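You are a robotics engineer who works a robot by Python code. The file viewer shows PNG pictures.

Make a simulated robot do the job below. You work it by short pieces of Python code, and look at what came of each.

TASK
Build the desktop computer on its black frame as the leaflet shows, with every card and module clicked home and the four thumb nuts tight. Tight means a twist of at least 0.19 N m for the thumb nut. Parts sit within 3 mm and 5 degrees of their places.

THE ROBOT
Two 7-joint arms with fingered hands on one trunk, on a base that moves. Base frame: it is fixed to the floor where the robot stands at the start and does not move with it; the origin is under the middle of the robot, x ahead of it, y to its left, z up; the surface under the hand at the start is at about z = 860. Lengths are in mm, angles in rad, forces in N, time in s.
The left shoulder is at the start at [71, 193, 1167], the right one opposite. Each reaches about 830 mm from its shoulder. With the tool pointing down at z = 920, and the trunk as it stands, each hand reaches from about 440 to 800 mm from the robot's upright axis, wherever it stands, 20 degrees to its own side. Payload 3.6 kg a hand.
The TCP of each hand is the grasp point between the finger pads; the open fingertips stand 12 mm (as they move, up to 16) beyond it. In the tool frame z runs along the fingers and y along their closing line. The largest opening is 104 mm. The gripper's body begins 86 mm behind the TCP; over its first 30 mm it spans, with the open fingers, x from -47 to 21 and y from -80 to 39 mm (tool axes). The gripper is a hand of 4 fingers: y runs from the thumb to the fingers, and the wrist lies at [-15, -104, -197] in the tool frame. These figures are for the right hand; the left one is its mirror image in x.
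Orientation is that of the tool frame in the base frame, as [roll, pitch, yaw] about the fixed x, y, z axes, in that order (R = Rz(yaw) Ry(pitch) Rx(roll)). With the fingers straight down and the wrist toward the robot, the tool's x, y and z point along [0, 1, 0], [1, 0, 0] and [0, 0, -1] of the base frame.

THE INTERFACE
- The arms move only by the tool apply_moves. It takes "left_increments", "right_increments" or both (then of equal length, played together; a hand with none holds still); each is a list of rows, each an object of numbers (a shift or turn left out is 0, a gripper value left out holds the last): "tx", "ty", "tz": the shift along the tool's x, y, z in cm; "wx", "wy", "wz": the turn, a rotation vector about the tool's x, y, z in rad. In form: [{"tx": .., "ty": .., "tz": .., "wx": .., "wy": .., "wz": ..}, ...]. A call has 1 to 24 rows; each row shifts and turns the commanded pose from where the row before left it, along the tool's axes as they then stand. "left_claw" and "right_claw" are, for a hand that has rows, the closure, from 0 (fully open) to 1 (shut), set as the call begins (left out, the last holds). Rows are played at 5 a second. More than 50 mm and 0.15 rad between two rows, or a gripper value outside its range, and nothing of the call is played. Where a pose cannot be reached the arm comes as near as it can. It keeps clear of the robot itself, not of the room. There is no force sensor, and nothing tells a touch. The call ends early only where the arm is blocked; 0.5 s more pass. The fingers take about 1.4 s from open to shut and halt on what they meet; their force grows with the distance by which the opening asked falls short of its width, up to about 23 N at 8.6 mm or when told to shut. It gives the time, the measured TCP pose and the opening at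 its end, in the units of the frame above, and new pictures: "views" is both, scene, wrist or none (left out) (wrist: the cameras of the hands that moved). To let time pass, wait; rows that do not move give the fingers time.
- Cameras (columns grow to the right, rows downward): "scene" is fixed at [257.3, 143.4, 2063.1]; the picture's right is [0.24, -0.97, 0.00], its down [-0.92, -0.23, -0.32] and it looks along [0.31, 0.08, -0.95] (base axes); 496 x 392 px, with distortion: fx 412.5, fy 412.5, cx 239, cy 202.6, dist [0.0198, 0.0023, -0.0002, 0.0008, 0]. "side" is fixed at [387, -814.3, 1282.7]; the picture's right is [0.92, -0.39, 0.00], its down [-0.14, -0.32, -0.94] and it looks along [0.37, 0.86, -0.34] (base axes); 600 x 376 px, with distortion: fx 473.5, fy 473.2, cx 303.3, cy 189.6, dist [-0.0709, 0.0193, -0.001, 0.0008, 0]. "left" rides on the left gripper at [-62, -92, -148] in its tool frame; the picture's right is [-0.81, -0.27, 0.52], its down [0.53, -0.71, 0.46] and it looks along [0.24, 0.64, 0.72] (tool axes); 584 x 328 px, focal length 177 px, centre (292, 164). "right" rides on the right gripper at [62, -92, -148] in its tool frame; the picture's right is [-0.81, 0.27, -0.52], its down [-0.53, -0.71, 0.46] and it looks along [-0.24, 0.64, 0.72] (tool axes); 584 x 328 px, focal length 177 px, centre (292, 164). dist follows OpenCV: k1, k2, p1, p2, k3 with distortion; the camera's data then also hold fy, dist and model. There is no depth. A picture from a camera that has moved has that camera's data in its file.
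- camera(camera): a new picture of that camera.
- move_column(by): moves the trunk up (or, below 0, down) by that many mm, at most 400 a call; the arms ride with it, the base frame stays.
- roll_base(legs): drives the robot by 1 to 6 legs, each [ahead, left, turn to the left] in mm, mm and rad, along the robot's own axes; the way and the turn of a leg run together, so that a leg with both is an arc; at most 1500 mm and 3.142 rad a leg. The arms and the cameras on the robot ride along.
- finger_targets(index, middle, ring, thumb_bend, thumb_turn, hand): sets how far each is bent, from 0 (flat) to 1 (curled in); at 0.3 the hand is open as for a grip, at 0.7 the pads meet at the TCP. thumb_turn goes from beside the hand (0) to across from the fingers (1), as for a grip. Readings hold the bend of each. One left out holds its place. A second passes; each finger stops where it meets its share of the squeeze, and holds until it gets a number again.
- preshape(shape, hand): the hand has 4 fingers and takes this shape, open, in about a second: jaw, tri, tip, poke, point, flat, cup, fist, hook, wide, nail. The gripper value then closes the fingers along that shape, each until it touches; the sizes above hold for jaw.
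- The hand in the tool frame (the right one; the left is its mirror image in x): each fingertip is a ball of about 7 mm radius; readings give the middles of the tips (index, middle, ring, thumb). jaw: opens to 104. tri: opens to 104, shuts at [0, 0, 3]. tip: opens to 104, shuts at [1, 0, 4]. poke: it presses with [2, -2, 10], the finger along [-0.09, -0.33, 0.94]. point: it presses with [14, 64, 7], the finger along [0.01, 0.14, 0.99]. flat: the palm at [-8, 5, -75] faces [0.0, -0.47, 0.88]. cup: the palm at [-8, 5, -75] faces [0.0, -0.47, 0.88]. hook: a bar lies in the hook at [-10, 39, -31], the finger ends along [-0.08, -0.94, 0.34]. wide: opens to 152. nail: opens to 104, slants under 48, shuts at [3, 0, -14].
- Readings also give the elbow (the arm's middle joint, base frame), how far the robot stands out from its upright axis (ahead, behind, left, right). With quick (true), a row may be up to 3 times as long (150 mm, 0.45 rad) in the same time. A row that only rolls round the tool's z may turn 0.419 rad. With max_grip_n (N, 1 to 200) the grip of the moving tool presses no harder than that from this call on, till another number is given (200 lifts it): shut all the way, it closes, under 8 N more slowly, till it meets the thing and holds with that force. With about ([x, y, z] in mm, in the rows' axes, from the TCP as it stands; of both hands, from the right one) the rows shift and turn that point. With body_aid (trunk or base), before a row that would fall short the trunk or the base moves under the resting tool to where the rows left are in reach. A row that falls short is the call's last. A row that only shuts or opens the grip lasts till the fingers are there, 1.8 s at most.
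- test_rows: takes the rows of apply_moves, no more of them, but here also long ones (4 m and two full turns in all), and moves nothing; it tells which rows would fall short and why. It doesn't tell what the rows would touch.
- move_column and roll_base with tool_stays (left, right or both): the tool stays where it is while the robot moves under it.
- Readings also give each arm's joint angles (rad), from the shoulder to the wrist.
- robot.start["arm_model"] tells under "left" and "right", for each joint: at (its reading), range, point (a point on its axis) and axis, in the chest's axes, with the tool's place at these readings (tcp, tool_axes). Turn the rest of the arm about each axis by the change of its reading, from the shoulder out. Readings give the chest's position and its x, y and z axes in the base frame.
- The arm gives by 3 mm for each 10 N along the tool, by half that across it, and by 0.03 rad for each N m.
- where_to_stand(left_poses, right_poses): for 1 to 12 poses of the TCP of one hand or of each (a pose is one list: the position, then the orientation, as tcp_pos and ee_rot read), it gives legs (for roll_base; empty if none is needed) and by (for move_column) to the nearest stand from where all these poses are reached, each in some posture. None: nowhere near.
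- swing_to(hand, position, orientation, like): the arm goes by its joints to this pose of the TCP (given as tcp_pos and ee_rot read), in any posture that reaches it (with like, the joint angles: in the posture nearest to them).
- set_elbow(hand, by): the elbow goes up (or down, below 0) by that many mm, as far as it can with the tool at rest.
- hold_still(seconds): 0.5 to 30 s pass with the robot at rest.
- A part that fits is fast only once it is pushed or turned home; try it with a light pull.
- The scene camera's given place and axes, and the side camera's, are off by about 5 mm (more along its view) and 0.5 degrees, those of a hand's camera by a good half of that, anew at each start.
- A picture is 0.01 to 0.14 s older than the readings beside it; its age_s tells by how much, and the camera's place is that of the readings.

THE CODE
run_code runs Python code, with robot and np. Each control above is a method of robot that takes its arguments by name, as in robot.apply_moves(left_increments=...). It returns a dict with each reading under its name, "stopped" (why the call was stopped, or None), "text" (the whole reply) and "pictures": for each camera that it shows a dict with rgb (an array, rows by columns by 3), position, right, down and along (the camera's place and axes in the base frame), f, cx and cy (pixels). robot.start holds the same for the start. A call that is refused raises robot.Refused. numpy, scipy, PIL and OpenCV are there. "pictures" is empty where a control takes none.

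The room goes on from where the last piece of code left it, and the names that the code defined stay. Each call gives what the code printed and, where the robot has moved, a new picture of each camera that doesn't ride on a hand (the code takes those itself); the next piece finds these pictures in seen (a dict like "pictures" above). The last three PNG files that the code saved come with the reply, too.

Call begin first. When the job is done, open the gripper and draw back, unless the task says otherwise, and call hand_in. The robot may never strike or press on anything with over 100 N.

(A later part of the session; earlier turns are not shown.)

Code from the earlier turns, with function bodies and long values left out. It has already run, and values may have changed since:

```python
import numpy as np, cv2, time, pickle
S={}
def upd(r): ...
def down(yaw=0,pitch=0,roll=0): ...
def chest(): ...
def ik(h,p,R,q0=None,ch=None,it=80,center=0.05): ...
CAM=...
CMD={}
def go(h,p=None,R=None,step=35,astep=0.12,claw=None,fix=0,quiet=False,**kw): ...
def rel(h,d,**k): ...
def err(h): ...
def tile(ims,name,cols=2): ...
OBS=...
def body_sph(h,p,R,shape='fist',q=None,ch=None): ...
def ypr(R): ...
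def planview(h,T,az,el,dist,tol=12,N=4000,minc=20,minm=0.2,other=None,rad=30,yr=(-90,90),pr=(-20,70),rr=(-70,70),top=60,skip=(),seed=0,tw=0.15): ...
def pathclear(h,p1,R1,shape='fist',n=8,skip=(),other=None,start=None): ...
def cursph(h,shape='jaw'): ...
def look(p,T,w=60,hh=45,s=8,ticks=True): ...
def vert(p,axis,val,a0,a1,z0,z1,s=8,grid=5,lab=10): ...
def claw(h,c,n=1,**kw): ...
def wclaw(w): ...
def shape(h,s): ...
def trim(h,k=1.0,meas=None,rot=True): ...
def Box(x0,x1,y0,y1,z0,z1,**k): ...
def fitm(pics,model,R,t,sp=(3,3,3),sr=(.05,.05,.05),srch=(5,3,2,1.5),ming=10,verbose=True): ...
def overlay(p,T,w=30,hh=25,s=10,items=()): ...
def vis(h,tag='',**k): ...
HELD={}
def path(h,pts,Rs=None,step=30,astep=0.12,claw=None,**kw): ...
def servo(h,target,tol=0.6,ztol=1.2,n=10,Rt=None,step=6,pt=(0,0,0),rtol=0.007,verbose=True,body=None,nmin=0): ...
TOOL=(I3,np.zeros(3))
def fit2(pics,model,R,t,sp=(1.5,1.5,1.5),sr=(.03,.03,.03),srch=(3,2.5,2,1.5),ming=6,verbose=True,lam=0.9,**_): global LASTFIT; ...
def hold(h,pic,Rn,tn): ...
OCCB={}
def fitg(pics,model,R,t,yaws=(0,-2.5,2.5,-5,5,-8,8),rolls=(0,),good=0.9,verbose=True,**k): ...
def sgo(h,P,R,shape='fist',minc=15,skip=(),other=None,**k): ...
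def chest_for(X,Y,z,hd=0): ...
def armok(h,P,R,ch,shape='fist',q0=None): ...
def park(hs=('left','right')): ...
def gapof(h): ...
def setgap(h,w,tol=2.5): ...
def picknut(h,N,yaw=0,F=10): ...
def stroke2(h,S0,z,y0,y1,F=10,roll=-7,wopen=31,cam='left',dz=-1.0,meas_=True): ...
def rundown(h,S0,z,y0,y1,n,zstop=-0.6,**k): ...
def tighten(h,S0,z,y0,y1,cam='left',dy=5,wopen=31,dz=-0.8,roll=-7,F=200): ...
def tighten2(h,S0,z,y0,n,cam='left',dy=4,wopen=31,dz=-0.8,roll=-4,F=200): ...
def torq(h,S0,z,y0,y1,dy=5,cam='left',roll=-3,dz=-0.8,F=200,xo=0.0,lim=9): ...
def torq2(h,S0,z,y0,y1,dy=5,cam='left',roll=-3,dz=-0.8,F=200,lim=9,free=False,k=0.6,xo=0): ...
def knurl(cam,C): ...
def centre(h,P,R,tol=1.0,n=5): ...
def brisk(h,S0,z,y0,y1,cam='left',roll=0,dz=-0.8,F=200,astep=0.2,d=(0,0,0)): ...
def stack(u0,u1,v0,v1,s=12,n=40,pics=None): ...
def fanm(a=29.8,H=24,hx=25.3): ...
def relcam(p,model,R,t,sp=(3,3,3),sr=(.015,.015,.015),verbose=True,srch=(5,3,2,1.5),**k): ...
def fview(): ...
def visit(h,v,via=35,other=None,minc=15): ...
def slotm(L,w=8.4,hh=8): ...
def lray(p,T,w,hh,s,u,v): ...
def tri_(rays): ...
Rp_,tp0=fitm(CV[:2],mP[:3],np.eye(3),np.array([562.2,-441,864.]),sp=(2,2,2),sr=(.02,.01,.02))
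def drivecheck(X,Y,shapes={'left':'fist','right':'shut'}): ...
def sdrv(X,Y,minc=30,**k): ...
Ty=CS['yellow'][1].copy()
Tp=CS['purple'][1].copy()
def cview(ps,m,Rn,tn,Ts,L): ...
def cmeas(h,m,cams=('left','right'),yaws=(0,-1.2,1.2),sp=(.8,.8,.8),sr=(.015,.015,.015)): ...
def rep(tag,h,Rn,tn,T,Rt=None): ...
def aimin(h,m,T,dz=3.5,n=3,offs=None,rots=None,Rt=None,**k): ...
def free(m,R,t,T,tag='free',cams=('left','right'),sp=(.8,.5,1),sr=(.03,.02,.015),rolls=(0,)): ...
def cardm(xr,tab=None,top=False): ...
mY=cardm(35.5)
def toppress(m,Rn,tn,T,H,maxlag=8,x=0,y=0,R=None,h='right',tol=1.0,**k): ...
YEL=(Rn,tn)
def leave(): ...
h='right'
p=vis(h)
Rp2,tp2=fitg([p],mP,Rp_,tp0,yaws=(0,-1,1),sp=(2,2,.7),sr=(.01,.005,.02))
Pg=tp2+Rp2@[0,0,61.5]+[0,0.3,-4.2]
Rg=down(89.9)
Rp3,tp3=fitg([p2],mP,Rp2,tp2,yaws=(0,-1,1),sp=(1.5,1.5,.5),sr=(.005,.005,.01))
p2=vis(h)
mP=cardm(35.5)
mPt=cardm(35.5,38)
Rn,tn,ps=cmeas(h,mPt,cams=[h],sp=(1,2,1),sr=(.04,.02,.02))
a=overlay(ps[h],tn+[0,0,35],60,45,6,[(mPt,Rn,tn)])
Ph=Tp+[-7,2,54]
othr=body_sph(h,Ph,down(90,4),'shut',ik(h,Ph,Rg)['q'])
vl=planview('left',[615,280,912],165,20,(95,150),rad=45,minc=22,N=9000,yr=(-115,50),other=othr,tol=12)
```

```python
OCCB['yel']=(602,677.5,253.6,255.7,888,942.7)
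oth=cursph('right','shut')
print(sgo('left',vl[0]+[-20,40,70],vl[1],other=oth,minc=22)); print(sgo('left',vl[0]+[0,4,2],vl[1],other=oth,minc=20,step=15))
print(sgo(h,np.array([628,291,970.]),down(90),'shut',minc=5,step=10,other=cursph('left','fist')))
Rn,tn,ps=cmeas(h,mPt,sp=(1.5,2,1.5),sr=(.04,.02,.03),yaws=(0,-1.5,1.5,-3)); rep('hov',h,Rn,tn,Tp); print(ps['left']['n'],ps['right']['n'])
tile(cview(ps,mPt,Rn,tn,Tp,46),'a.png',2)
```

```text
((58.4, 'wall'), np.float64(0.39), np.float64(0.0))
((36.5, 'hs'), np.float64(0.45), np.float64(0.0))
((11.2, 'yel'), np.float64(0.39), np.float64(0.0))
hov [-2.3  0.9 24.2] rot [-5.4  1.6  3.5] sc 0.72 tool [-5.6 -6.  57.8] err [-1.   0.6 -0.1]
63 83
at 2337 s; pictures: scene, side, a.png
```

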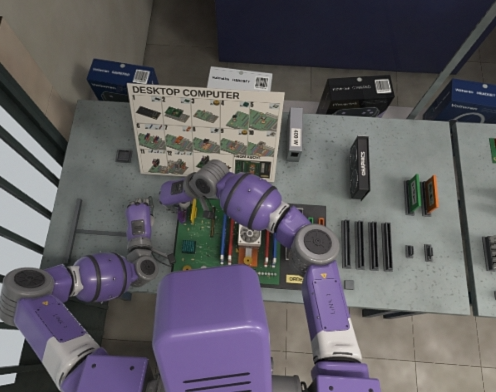

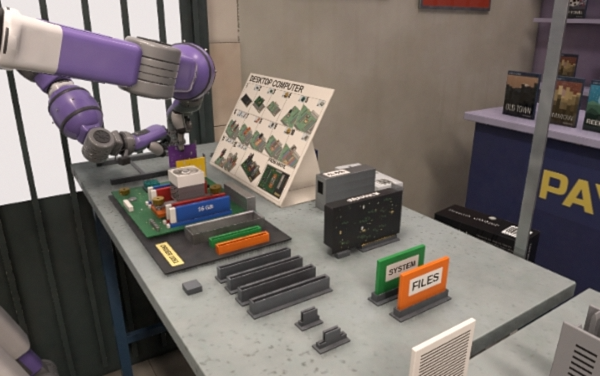

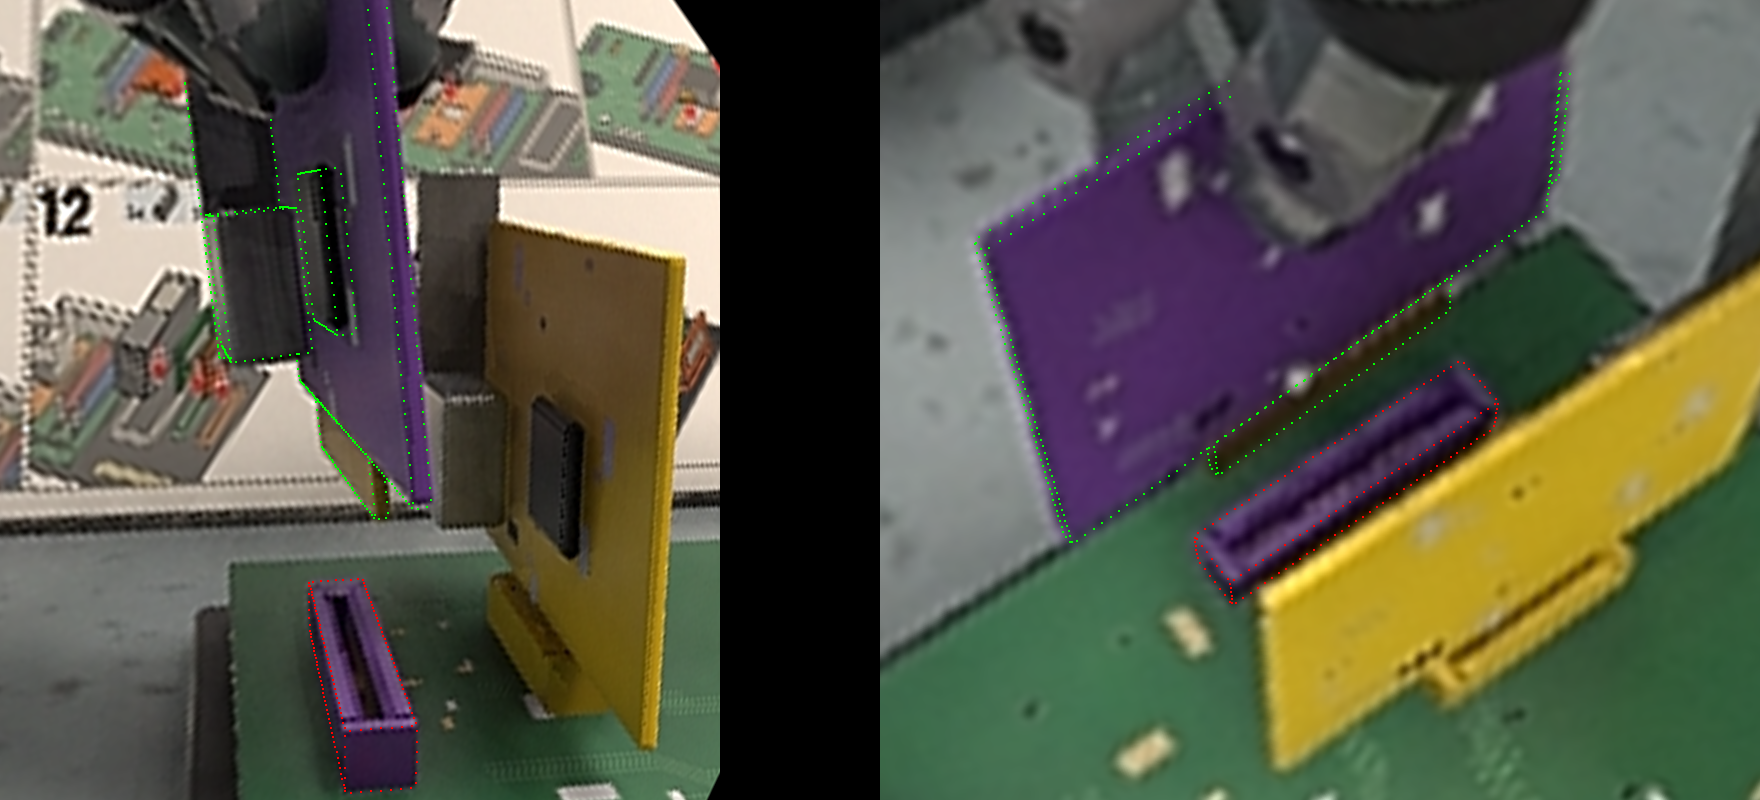

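```python
offs=[];rots=[]
pc,Rc,Rn,tn,ps=aimin(h,mPt,Tp,dz=12,n=1,offs=offs,rots=rots)
pc,Rc,Rn,tn,ps=aimin(h,mPt,Tp,dz=3.5,n=2,offs=offs,rots=rots)
tile(cview(ps,mPt,Rn,tn,Tp,46)+[look(ps['left'],Tp+[0,-10,58],35,28,10)],'a.png',2); print(ypr(Rc))
```

```text
hov [-2.5  0.8 24.2] rot [-5.5  1.9  3.5] sc 0.72 tool [-5.4 -6.  57.8] err [-1.   0.6 -0.1]
 hov [ 1.1  0.6 11.9] rot [-0.4 -0.1  0.3] sc 0.71 tool [-4.5 -5.2 57.9] err [-0.1  0.8 -0.3]
 hov [ 1.   0.6 11.9] rot [-0.4 -0.   0.3] sc 0.7 tool [-4.4 -5.2 57.9] err [-0.1  0.8 -0.3]
 hov [0.2 0.3 4.1] rot [ 0.4  0.8 -0.5] sc 0.64 tool [-5.4 -4.6 59. ] err [-0.1  0.4  0.2]
 hov [-1.  -1.7  4.1] rot [-0.  -0.  -0.7] sc 0.6 tool [-6.3 -5.2 58.5] err [-0.8 -0.3  0.4]
[86.8  5.8 -2.2]
at 2340 s; pictures: scene, side, a.png
```

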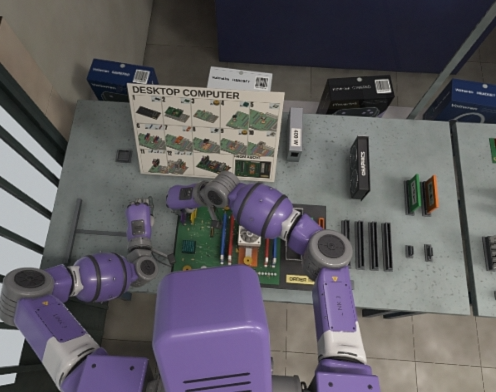

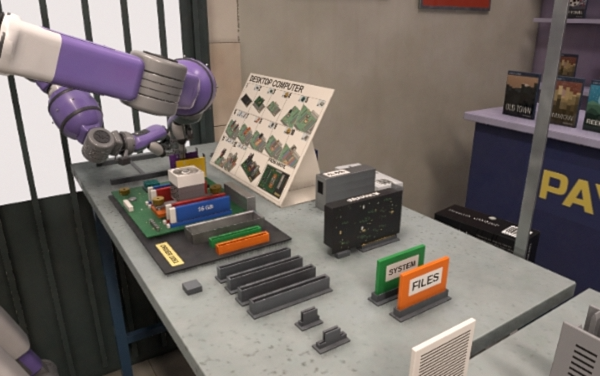

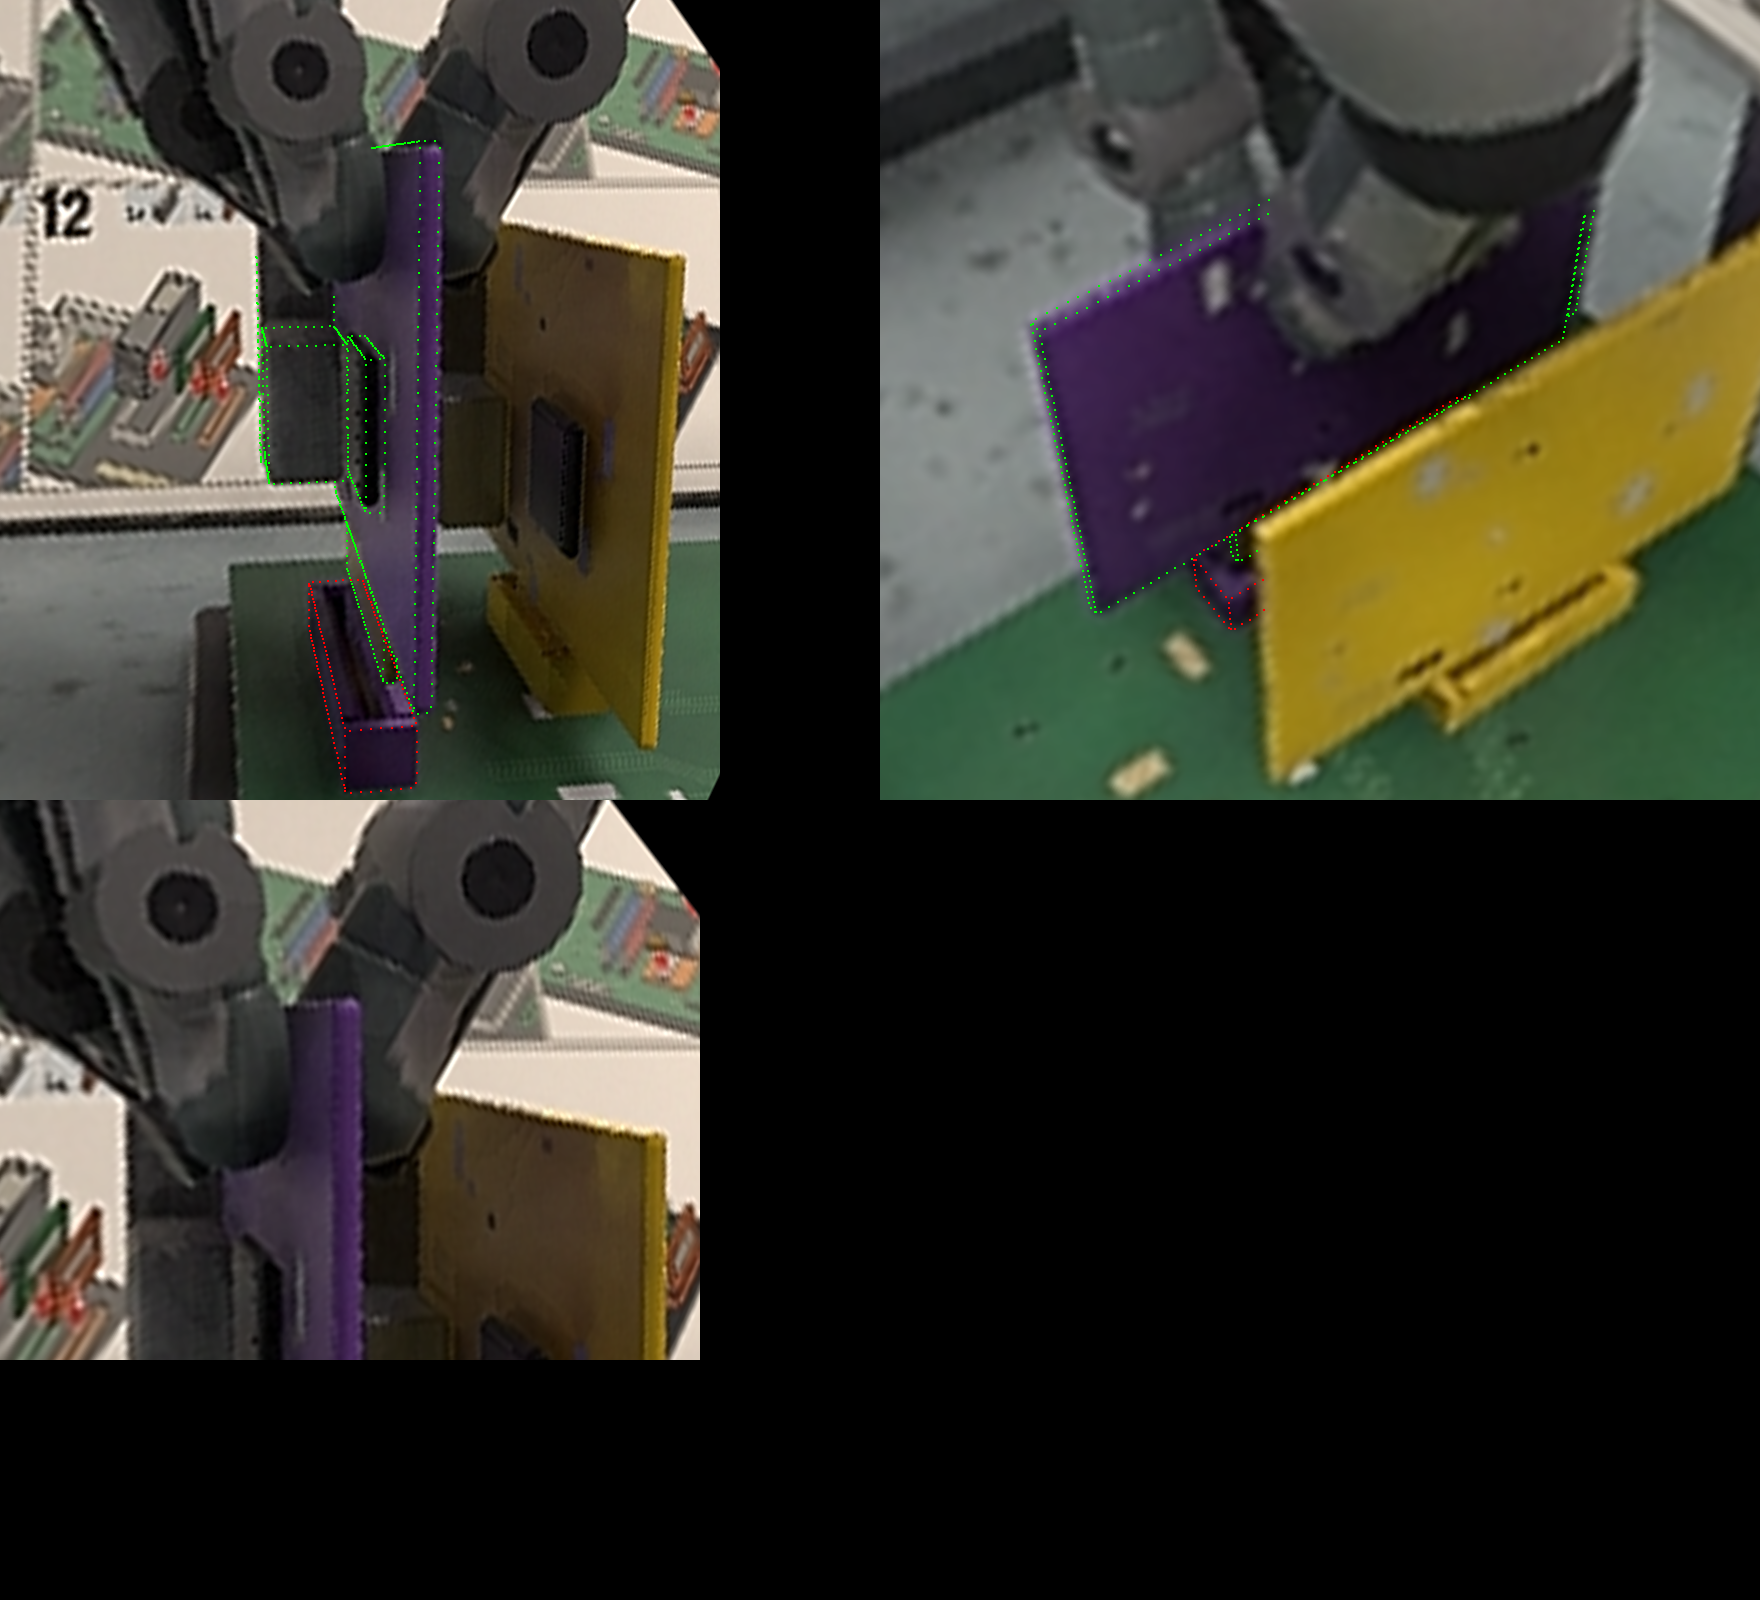

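```python
path(h,[pc+[0,0,3.5],pc-[0,0,2.6]],[Rc,Rc],step=3)
Rn,tn,ps=cmeas(h,mP); b,rv=rep('DIP',h,Rn,tn,Tp)
if b[2]<-1.2 and abs(b[1])<1:
    for i in range(4):
        rel(h,[0,0,-2],step=1.5,quiet=True); Rn,tn,ps=cmeas(h,mP,sp=(.8,.8,1.5)); b,rv=rep('push',h,Rn,tn,Tp)
        if abs(rv[0])>3 or abs(rv[1])>3 or err(h)[2]>3.5: break
tile(cview(ps,mPt,Rn,tn,Tp,46),'a.png',2); print(S[h+'_fingertips'])
```

```text
DIP [-0.3 -0.3 -2.2] rot [-0.3  0.2 -0.8] sc 0.62 tool [-5.8 -5.5 57.2] err [0.5 0.6 0.4]
push [-0.5 -0.1 -4.4] rot [-0.3  0.5  0.3] sc 0.64 tool [-5.1 -5.  58.1] err [ 0.4  0.7 -0.1]
push [-0.3 -0.  -6.9] rot [0.5 0.3 0.4] sc 0.61 tool [-5.4 -4.6 57.2] err [ 0.6 -0.4 -1.1]
push [-0.1 -0.  -7. ] rot [0.4 0.1 0.3] sc 0.64 tool [-5.6 -4.7 57. ] err [ 0.6 -0.2  0.6]
push [-0.4  0.1 -6.7] rot [0.  0.1 0.3] sc 0.63 tool [-6.2 -4.9 57.9] err [-0.8 -0.6  3.1]
[[7.0, 3.1, 3.9], [-8.8, 4.7, 3.1], [-25.5, -4.5, -66.6], [-0.4, -6.5, 2.2]]
at 2343 s; pictures: scene, side, a.png
```

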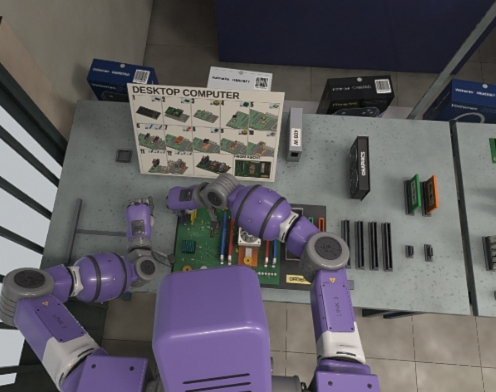

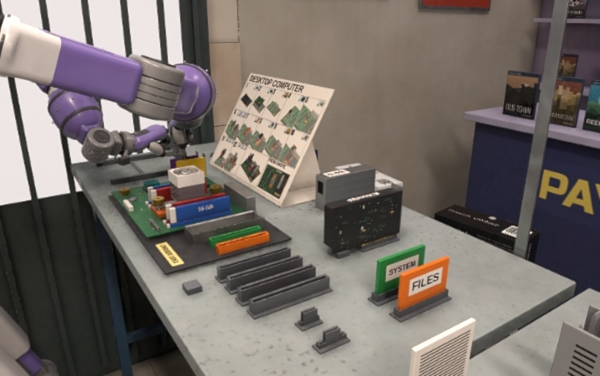

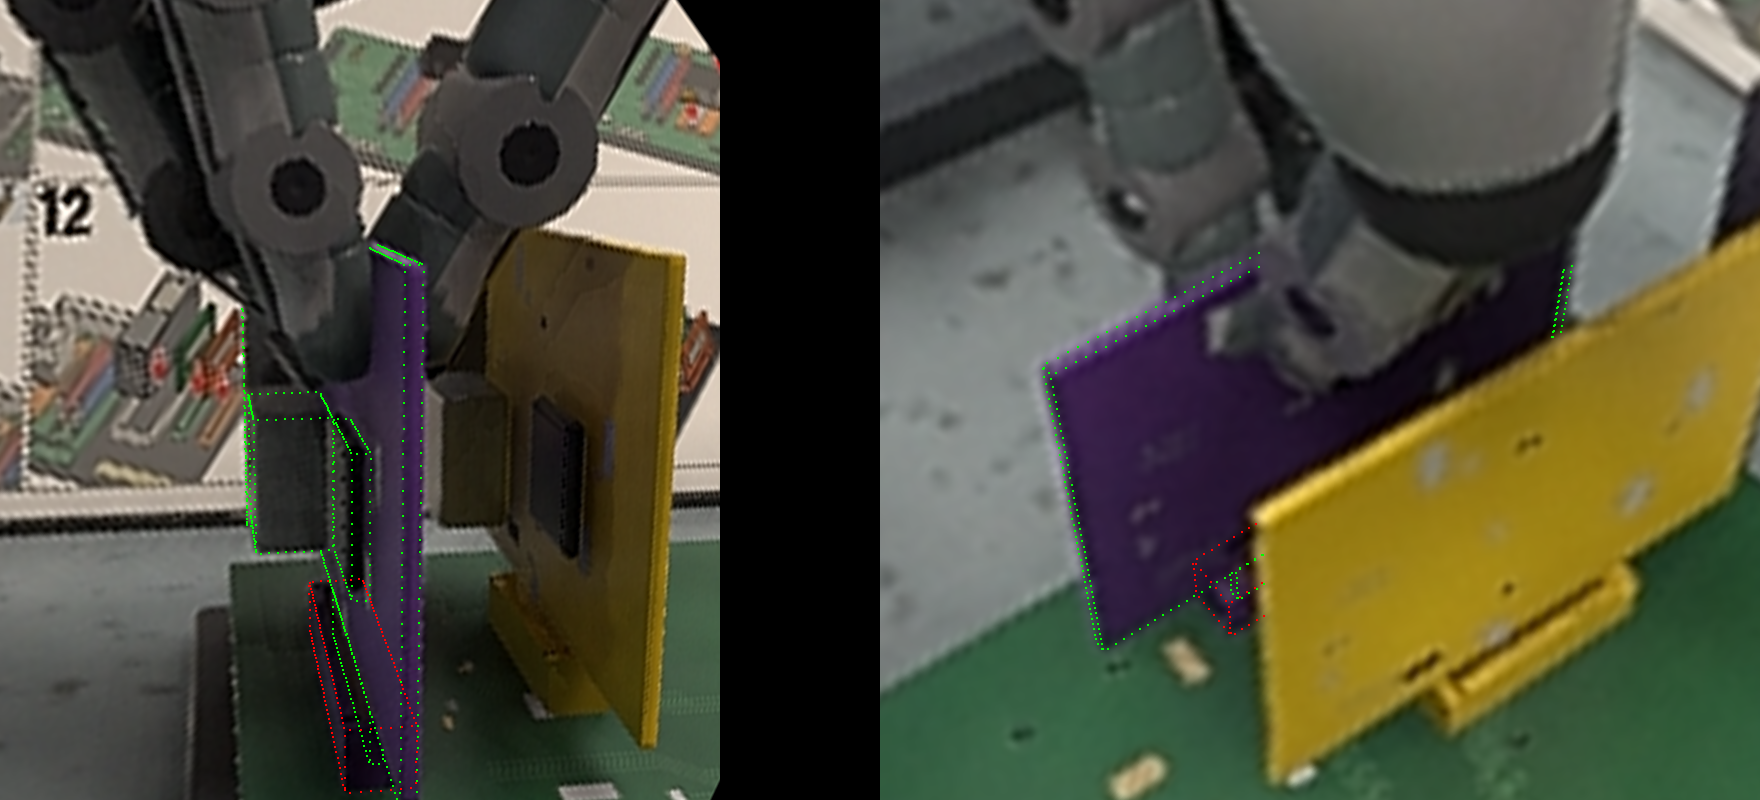

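```python
e=err(h)[2]
rel(h,[0,0,e+0.2],step=2,quiet=True); Rn,tn,ps=cmeas(h,mP,sp=(.8,.8,1.5)); b,rv=rep('relax',h,Rn,tn,Tp)
for i in range(2):
    rel(h,[0,0,1.1],step=1.3,quiet=True); Rn,tn,ps=cmeas(h,mP,sp=(.8,.8,1.5)); b,rv=rep('pull',h,Rn,tn,Tp)
    if b[2]>-5.6: break
rel(h,[0,0,-2.4],step=1.3,quiet=True); Rn,tn,ps=cmeas(h,mP,sp=(.8,.8,1.5)); b,rv=rep('back',h,Rn,tn,Tp)
print({k:v for k,v in S.items() if k.startswith('right') and ('fing' in k or 'bend' in k)})
```

```text
relax [-0.3  0.1 -6.7] rot [-0.1  0.   0.3] sc 0.63 tool [-6.3 -4.  57.5] err [-0.  -0.5  0.1]
pull [-0.2  0.1 -6.7] rot [-0.   0.   0.3] sc 0.65 tool [-6.3 -3.8 57.7] err [ 0.  -0.4 -0.7]
pull [-0.1  0.1 -6.7] rot [0.  0.  0.4] sc 0.65 tool [-5.8 -5.5 58.3] err [ 0.4  0.1 -1.7]
back [-0.1  0.1 -6.7] rot [-0.1  0.   0.3] sc 0.64 tool [-5.6 -5.7 58.1] err [0.5 0.2 0.5]
{'right_bend': [0.71, 0.71, 1.0, 0.69, 1.0], 'right_fingertips': [[7.0, 3.1, 3.9], [-8.8, 4.7, 3.1], [-25.5, -4.5, -66.6], [-0.4, -6.5, 2.2]]}
at 2345 s; pictures: scene, side
```

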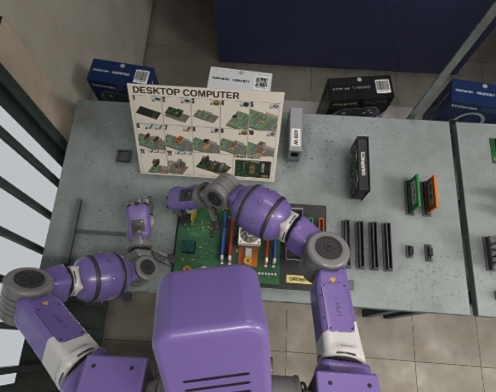

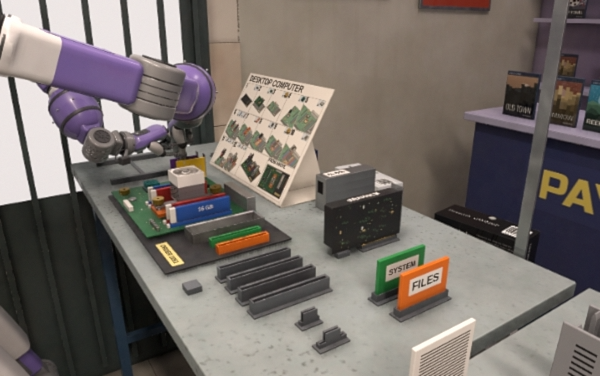

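```python
claw(h,wclaw(10)); upd(robot.hold_still(seconds=0.7)); print(gapof(h),S[h+'_fingertips'])
Rn,tn,ps=free(mP,Rn,tn,Tp); a=look(ps['left'],Tp+[0,-10,50],35,28,10)
if gapof(h)>6:
    rel(h,[0,0.5,26],step=6,quiet=True)
    Rn,tn,ps=free(mP,Rn,tn,Tp); free(mY,*YEL,Ty,'yellow')
tile([a]+cview(ps,mPt,Rn,tn,Tp,46),'a.png',3)
```

```text
10.7 [[8.2, 11.6, 4.4], [-8.5, 11.6, 3.3], [-25.0, -7.3, -54.8], [-0.4, -13.1, 1.8]]
free [-0.1  0.1 -6.6] rot [-0.2 -0.1  0.5] sc 0.67
free [-0.1  0.1 -6.7] rot [-0.  -0.1  0.4] sc 0.65
yellow [ 0.4 -0.5 -6.7] rot [-0.7 -0.2 -1.4] sc 0.53
at 2349 s; pictures: scene, side
```

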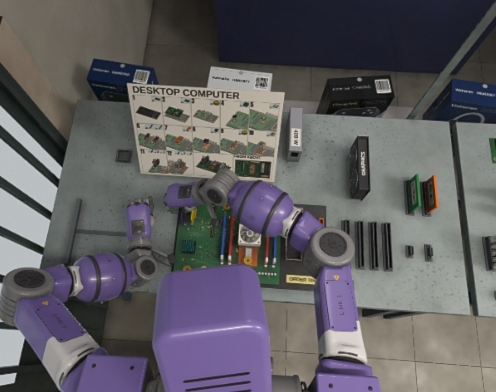

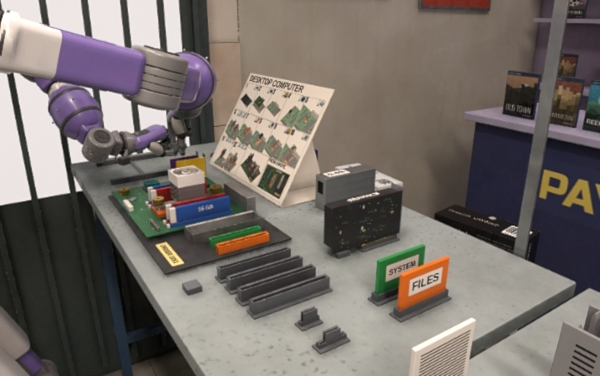

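```python
PUR=(Rn,tn)
OBS['pur']=(594,672,282,297,880,951); OCCB['pur']=(594.5,670,282.7,284.6,888,942.7)
leave()
sdrv(170,-150)
shape('right','fist')
T=np.array([800,-230,920.])
oth=cursph('left','fist')
VG=[planview('right',T,az,el,d,rad=90,minc=25,N=5000,yr=(-50,115),other=oth) for az,el,d in[(-120,25,(170,240)),(180,45,(170,240)),(-150,60,(170,240))]]
oth=cursph('right','fist')
VG2=[planview('left',T,az,el,d,rad=90,minc=25,N=5000,yr=(-115,50),other=oth) for az,el,d in[(135,25,(170,240)),(170,20,(170,240))]]
for v in VG:
    if v: print(pathclear('right',*v))
for v in VG2:
    if v: print(pathclear('left',*v))
```

```text
drive clear [(58.6, 'wall'), (75.8, 'gpu')]
base [ 171.1 -143.9   -0.2]
view right res 1.28 [ 883. -289.  982.] [ 66.1  45.2 -27.1] q [ 1.21  0.29 -0.63  0.41  2.41 -0.82 -2.19] clear (26.4, 'drives')
view right res 1.29 [ 866. -228. 1023.] [ 60.9   4.6 -52.6] q [ 1.43  0.44 -1.39  1.3   0.33 -0.64 -0.01] clear (41.6, 'gpu')
view right res 1.33 [ 891. -238. 1004.] [ 71.    7.6 -41. ] q [ 1.49  0.4  -1.39  0.94  1.4  -0.41 -0.99] clear (26.4, 'gpu')
view left res 1.19 [ 852. -129.  980.] [-46.2  37.1  31. ] q [ 1.3   0.41 -1.47  1.24 -0.5  -0.48  1.34] clear (45.2, 'gpu')
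view left res 1.3 [ 817. -135.  994.] [-36.3  47.   43.8] q [ 1.37  0.28 -1.79  1.33 -0.6  -1.2   1.54] clear (45.3, 'gpu')
((26.4, 'drives'), np.float64(0.38), np.float64(0.1))
((41.6, 'gpu'), np.float64(0.85), np.float64(0.0))
((26.4, 'gpu'), np.float64(0.8), np.float64(0.0))
((45.2, 'gpu'), np.float64(0.64), np.float64(0.0))
((45.3, 'gpu'), np.float64(0.5), np.float64(0.0))
at 2361 s; pictures: scene, side
```

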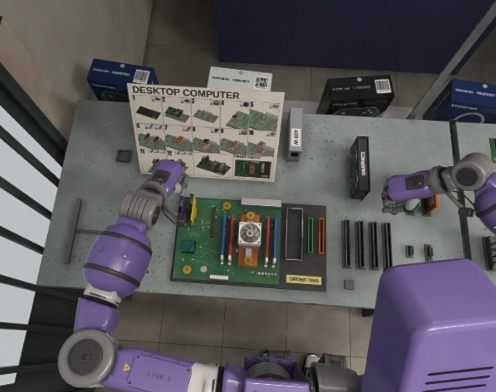

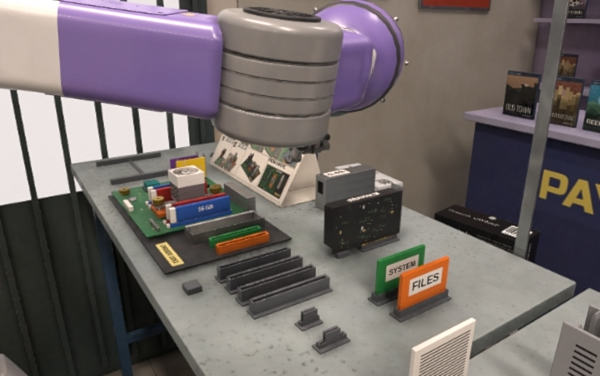

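```python
GV=[]
oth=cursph('left','fist')
GV.append(visit('right',VG[1],other=oth)); GV.append(visit('right',VG[0],other=oth,minc=18))
sgo('right',CMD['right'][0]+[-30,-10,60],CMD['right'][1],minc=18); park(['right'])
oth=cursph('right','fist')
GV.append(visit('left',VG2[1],other=oth,minc=22)); GV.append(visit('left',VG2[0],other=oth,minc=22))
tile([look(p,T,100,75,4.2) for p in GV],'a.png',2)
```

```text
n 54 [ 684. -238. 1056.]
n 4 [ 714. -365.  985.]
n 48 [ 643. -187.  968.]
n 57 [ 669. -121.  999.]
at 2373 s; pictures: scene, side, a.png
```

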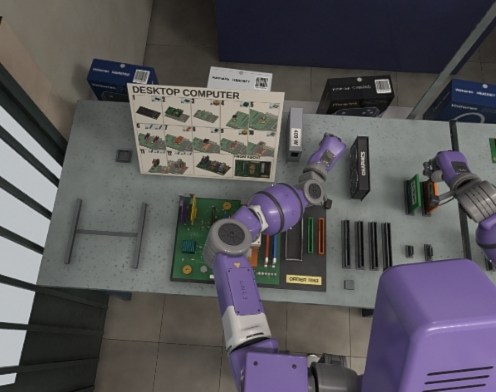

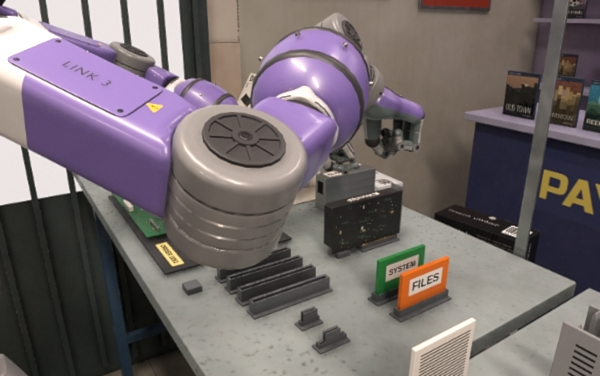

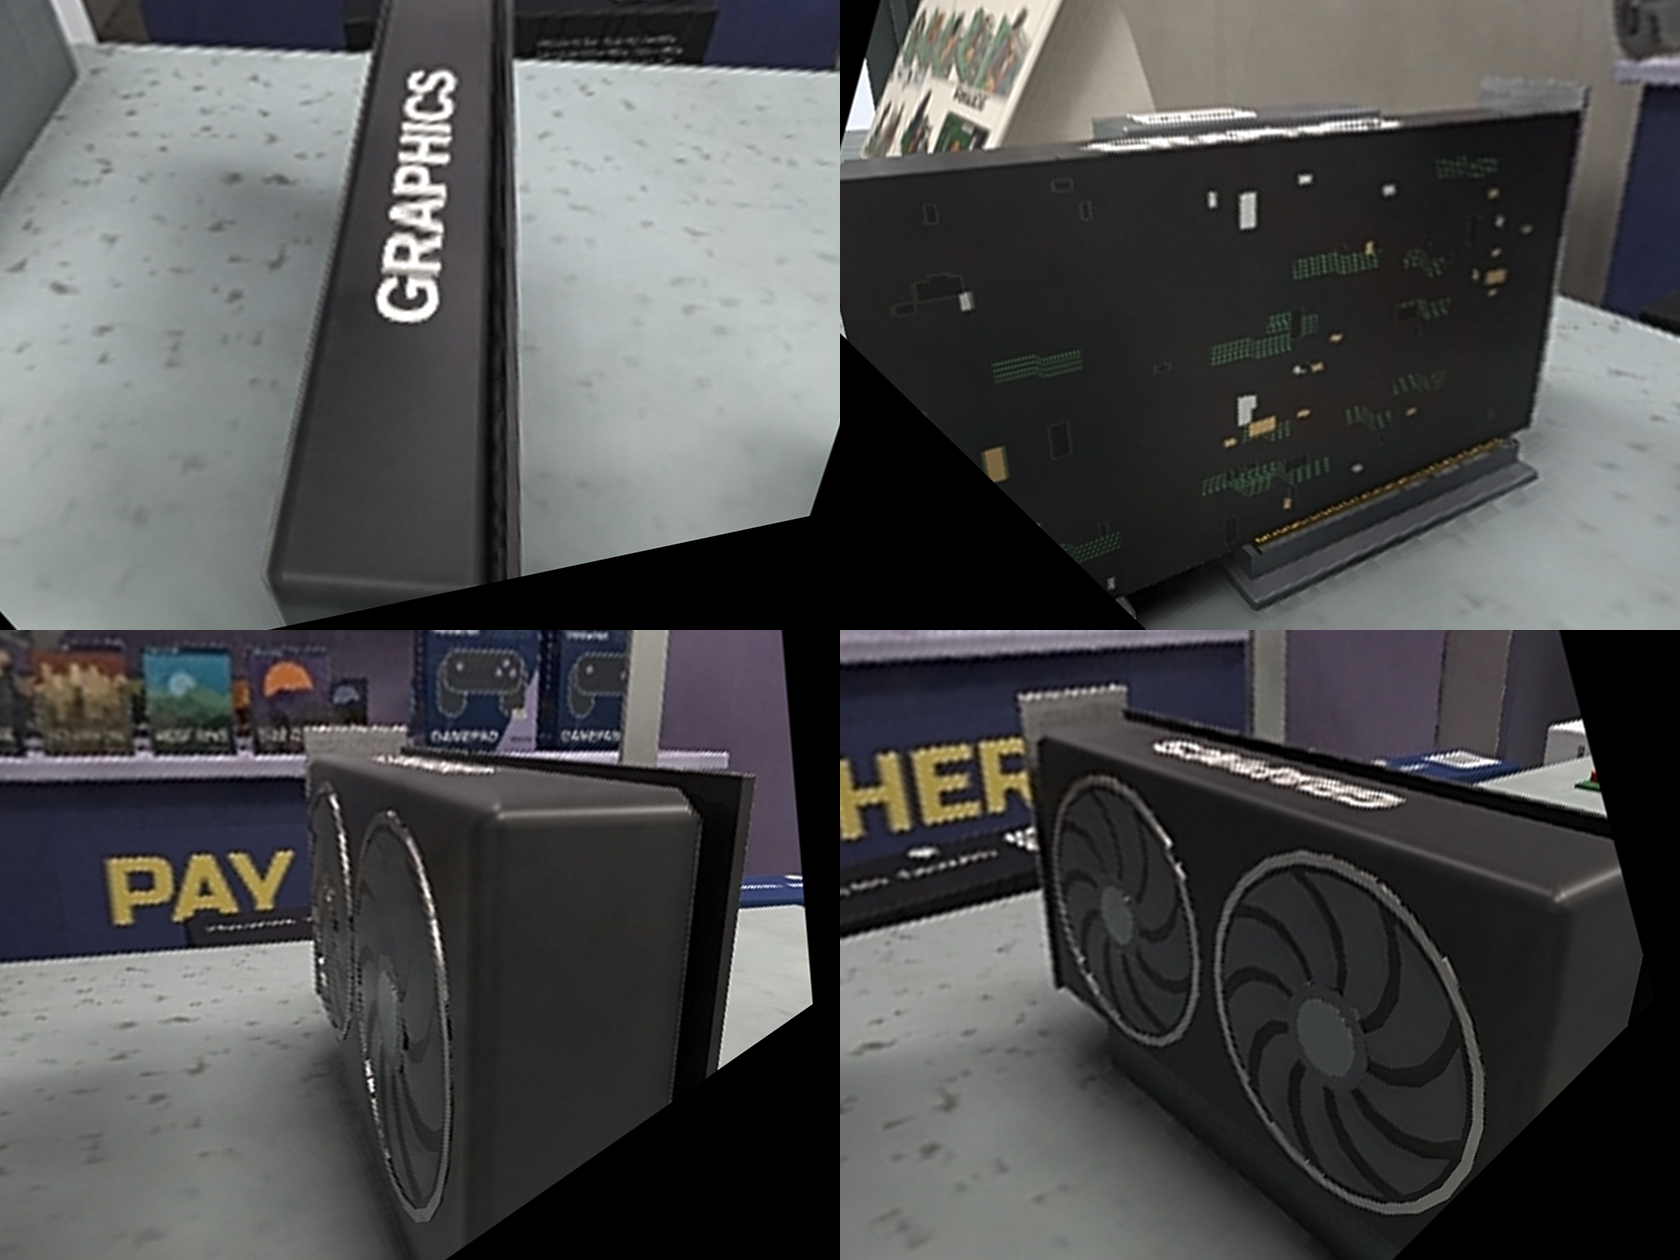

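```python
def R_(i,u,v): return lray(GV[i],T,100,75,4.2,u-840*(i%2),v-630*(i//2))
print('shroud FL top',tri_([R_(0,275,578),R_(2,495,812),R_(3,1557,896)]))
print('shroud FR top',tri_([R_(0,488,578),R_(2,688,795)]))
print('bracket top L',tri_([R_(2,305,728),R_(3,1018,690),R_(1,1482,78)]))
print('bracket top R',tri_([R_(2,406,726),R_(3,1126,686),R_(1,1588,88)]))
print('pcb rear top',tri_([R_(2,404,750),R_(3,1126,712),R_(1,1580,112)]))
c,d=R_(2,753,776); print('pcb front top',[(c+d*(y-c[1])/d[1]).round(1) for y in(-245,-246,-247)])
c,d=R_(0,518,560); print('pcb edge',[(c+d*(z-c[2])/d[2]).round(1) for z in(958,960)])
print(GV[1]['position'],GV[1]['d'])
tile([vert(GV[1],'y',-247,710,890,855,975,s=6,grid=5,lab=10),vert(GV[3],'y',-218,710,890,855,975,s=6)],'a.png',1)
```

```text
shroud FL top (array([ 720.2, -216.9,  959.7]), np.float64(0.4))
shroud FR top (array([ 721.8, -243.9,  960.8]), np.float64(0.5))
bracket top L (array([ 885.5, -214.7,  970.3]), np.float64(1.0))
bracket top R (array([ 885.6, -248.7,  969.9]), np.float64(0.7))
pcb rear top (array([ 885.2, -247.8,  962.9]), np.float64(0.6))
pcb front top [array([ 712.7, -245. ,  963.7]), array([ 713.9, -246. ,  963.7]), array([ 715.1, -247. ,  963.6])]
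pcb edge [array([ 725.3, -248.5,  958. ]), array([ 724.4, -248.2,  960. ])]
[ 714.24038432 -365.13619458  984.66881616] [-0.41469059 -0.40217817 -0.24040685 -0.00050024  0.00001546  0.00030956]
at 2373 s; pictures: a.png
```

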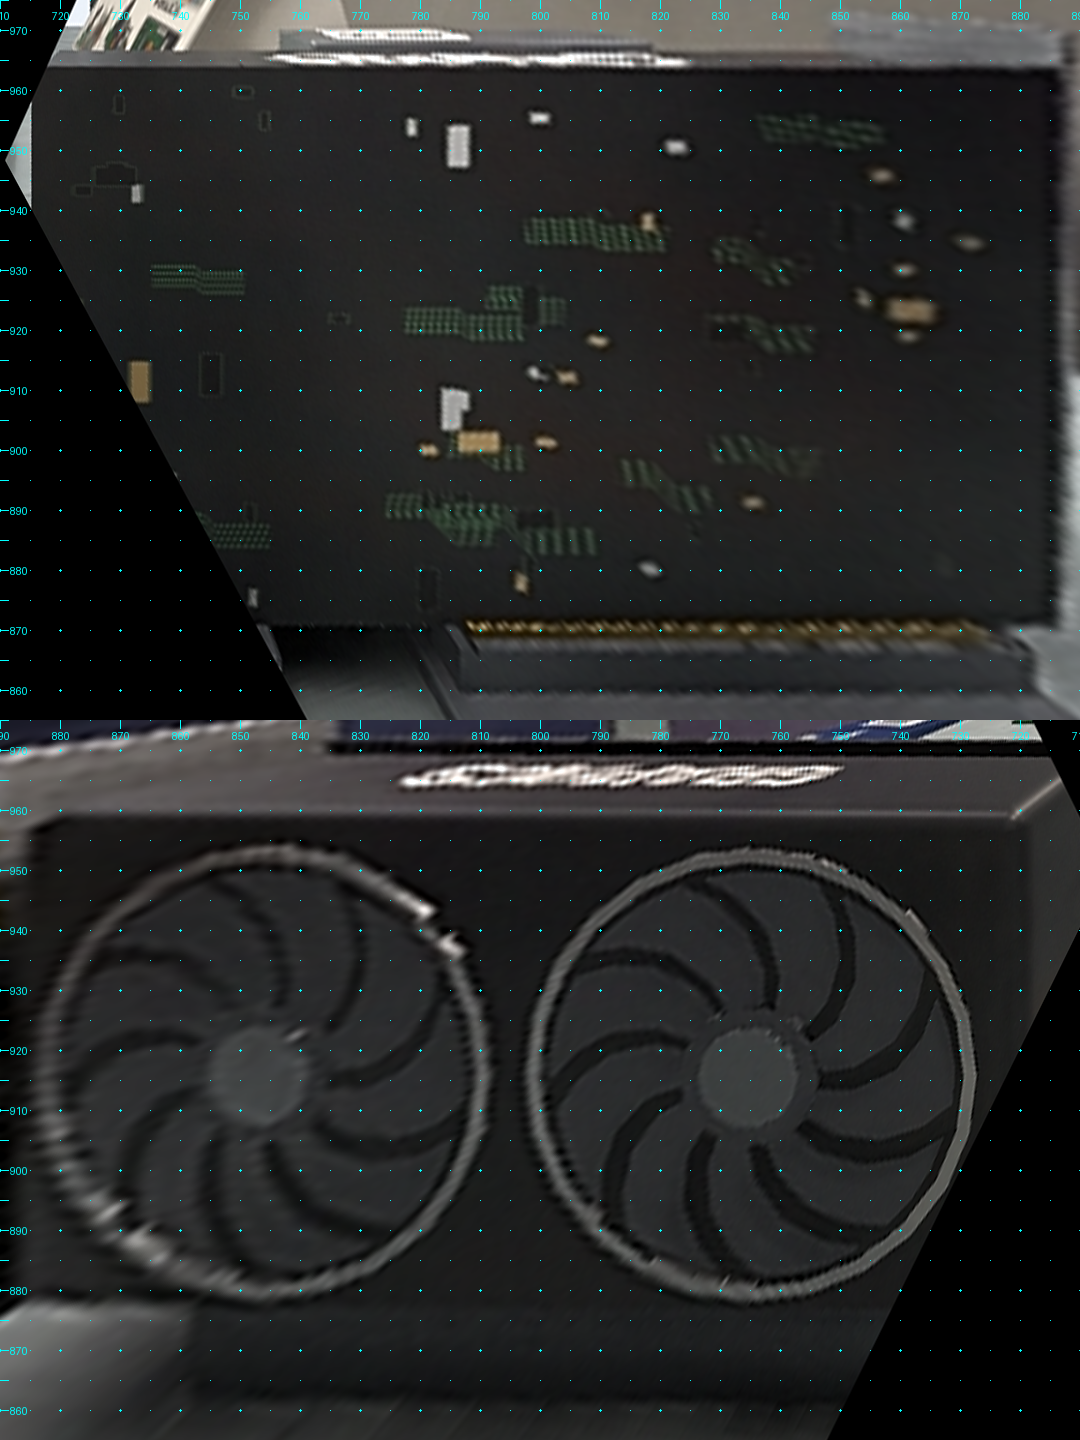

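```python
def gpum(tab=False):
    m=[Box(-115,55,-.85,.85,7.2,99.5),Box(-111,52,.85,31.7,14,96.8),Box(55,56.5,-1.3,32.5,12.3,106)]
    if tab: m.append(Box(-42,42,-.8,.8,0,7.2))
    return m
mG=gpum(); mGt=gpum(True)
RG,tG=fitm(GV,mG,np.eye(3),np.array([830,-247.2,864.1]),sp=(1.5,1.5,1),sr=(.01,.005,.01),srch=(3,2,1.5))
tile([overlay(p,T,100,75,4.2,[(mGt,RG,tG)]) for p in GV],'a.png',2)
sgo('left',CMD['left'][0]+[-60,20,60],CMD['left'][1],minc=22); park(['left'])
Pg=tG+RG@[-22,15.4,96.8-8.5]; Rg=down(90); print(Pg)
for z in(1290,1240,1190): print(z,armok('right',Pg,Rg,chest_for(171,-144,z),'shut'),armok('right',Pg+[0,0,40],Rg,chest_for(171,-144,z),'shut')[:2])
print(chest()[0])
```

```text
fit [ 830.31 -247.4   864.24] rot [ 0.2 -0.1 -0.1] n [527, 643, 755, 718] inl 0.52
[ 808.08389981 -231.86080901  952.45823117]
1290 (np.float64(35.9), np.float64(0.3), (-16.9, 'gpu'), array([ 502., -353., 1205.]), array([ 1.53,  0.13, -1.03,  0.33,  1.64, -1.37, -1.53])) (np.float64(28.1), np.float64(0.3))
1240 (np.float64(8.1), np.float64(0.34), (-16.9, 'gpu'), array([ 527., -359., 1176.]), array([ 1.71,  0.15, -1.01,  0.37,  1.64, -1.44, -1.46])) (np.float64(1.4), np.float64(0.21))
1190 (np.float64(0.0), np.float64(0.49), (-16.9, 'gpu'), array([ 540., -393., 1126.]), array([ 1.81,  0.26, -0.94,  0.66,  1.6 , -1.52, -1.26])) (np.float64(0.0), np.float64(0.45))
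[ 178.11209204 -149.09732616 1287.3       ]
at 2377 s; pictures: scene, side, a.png
```

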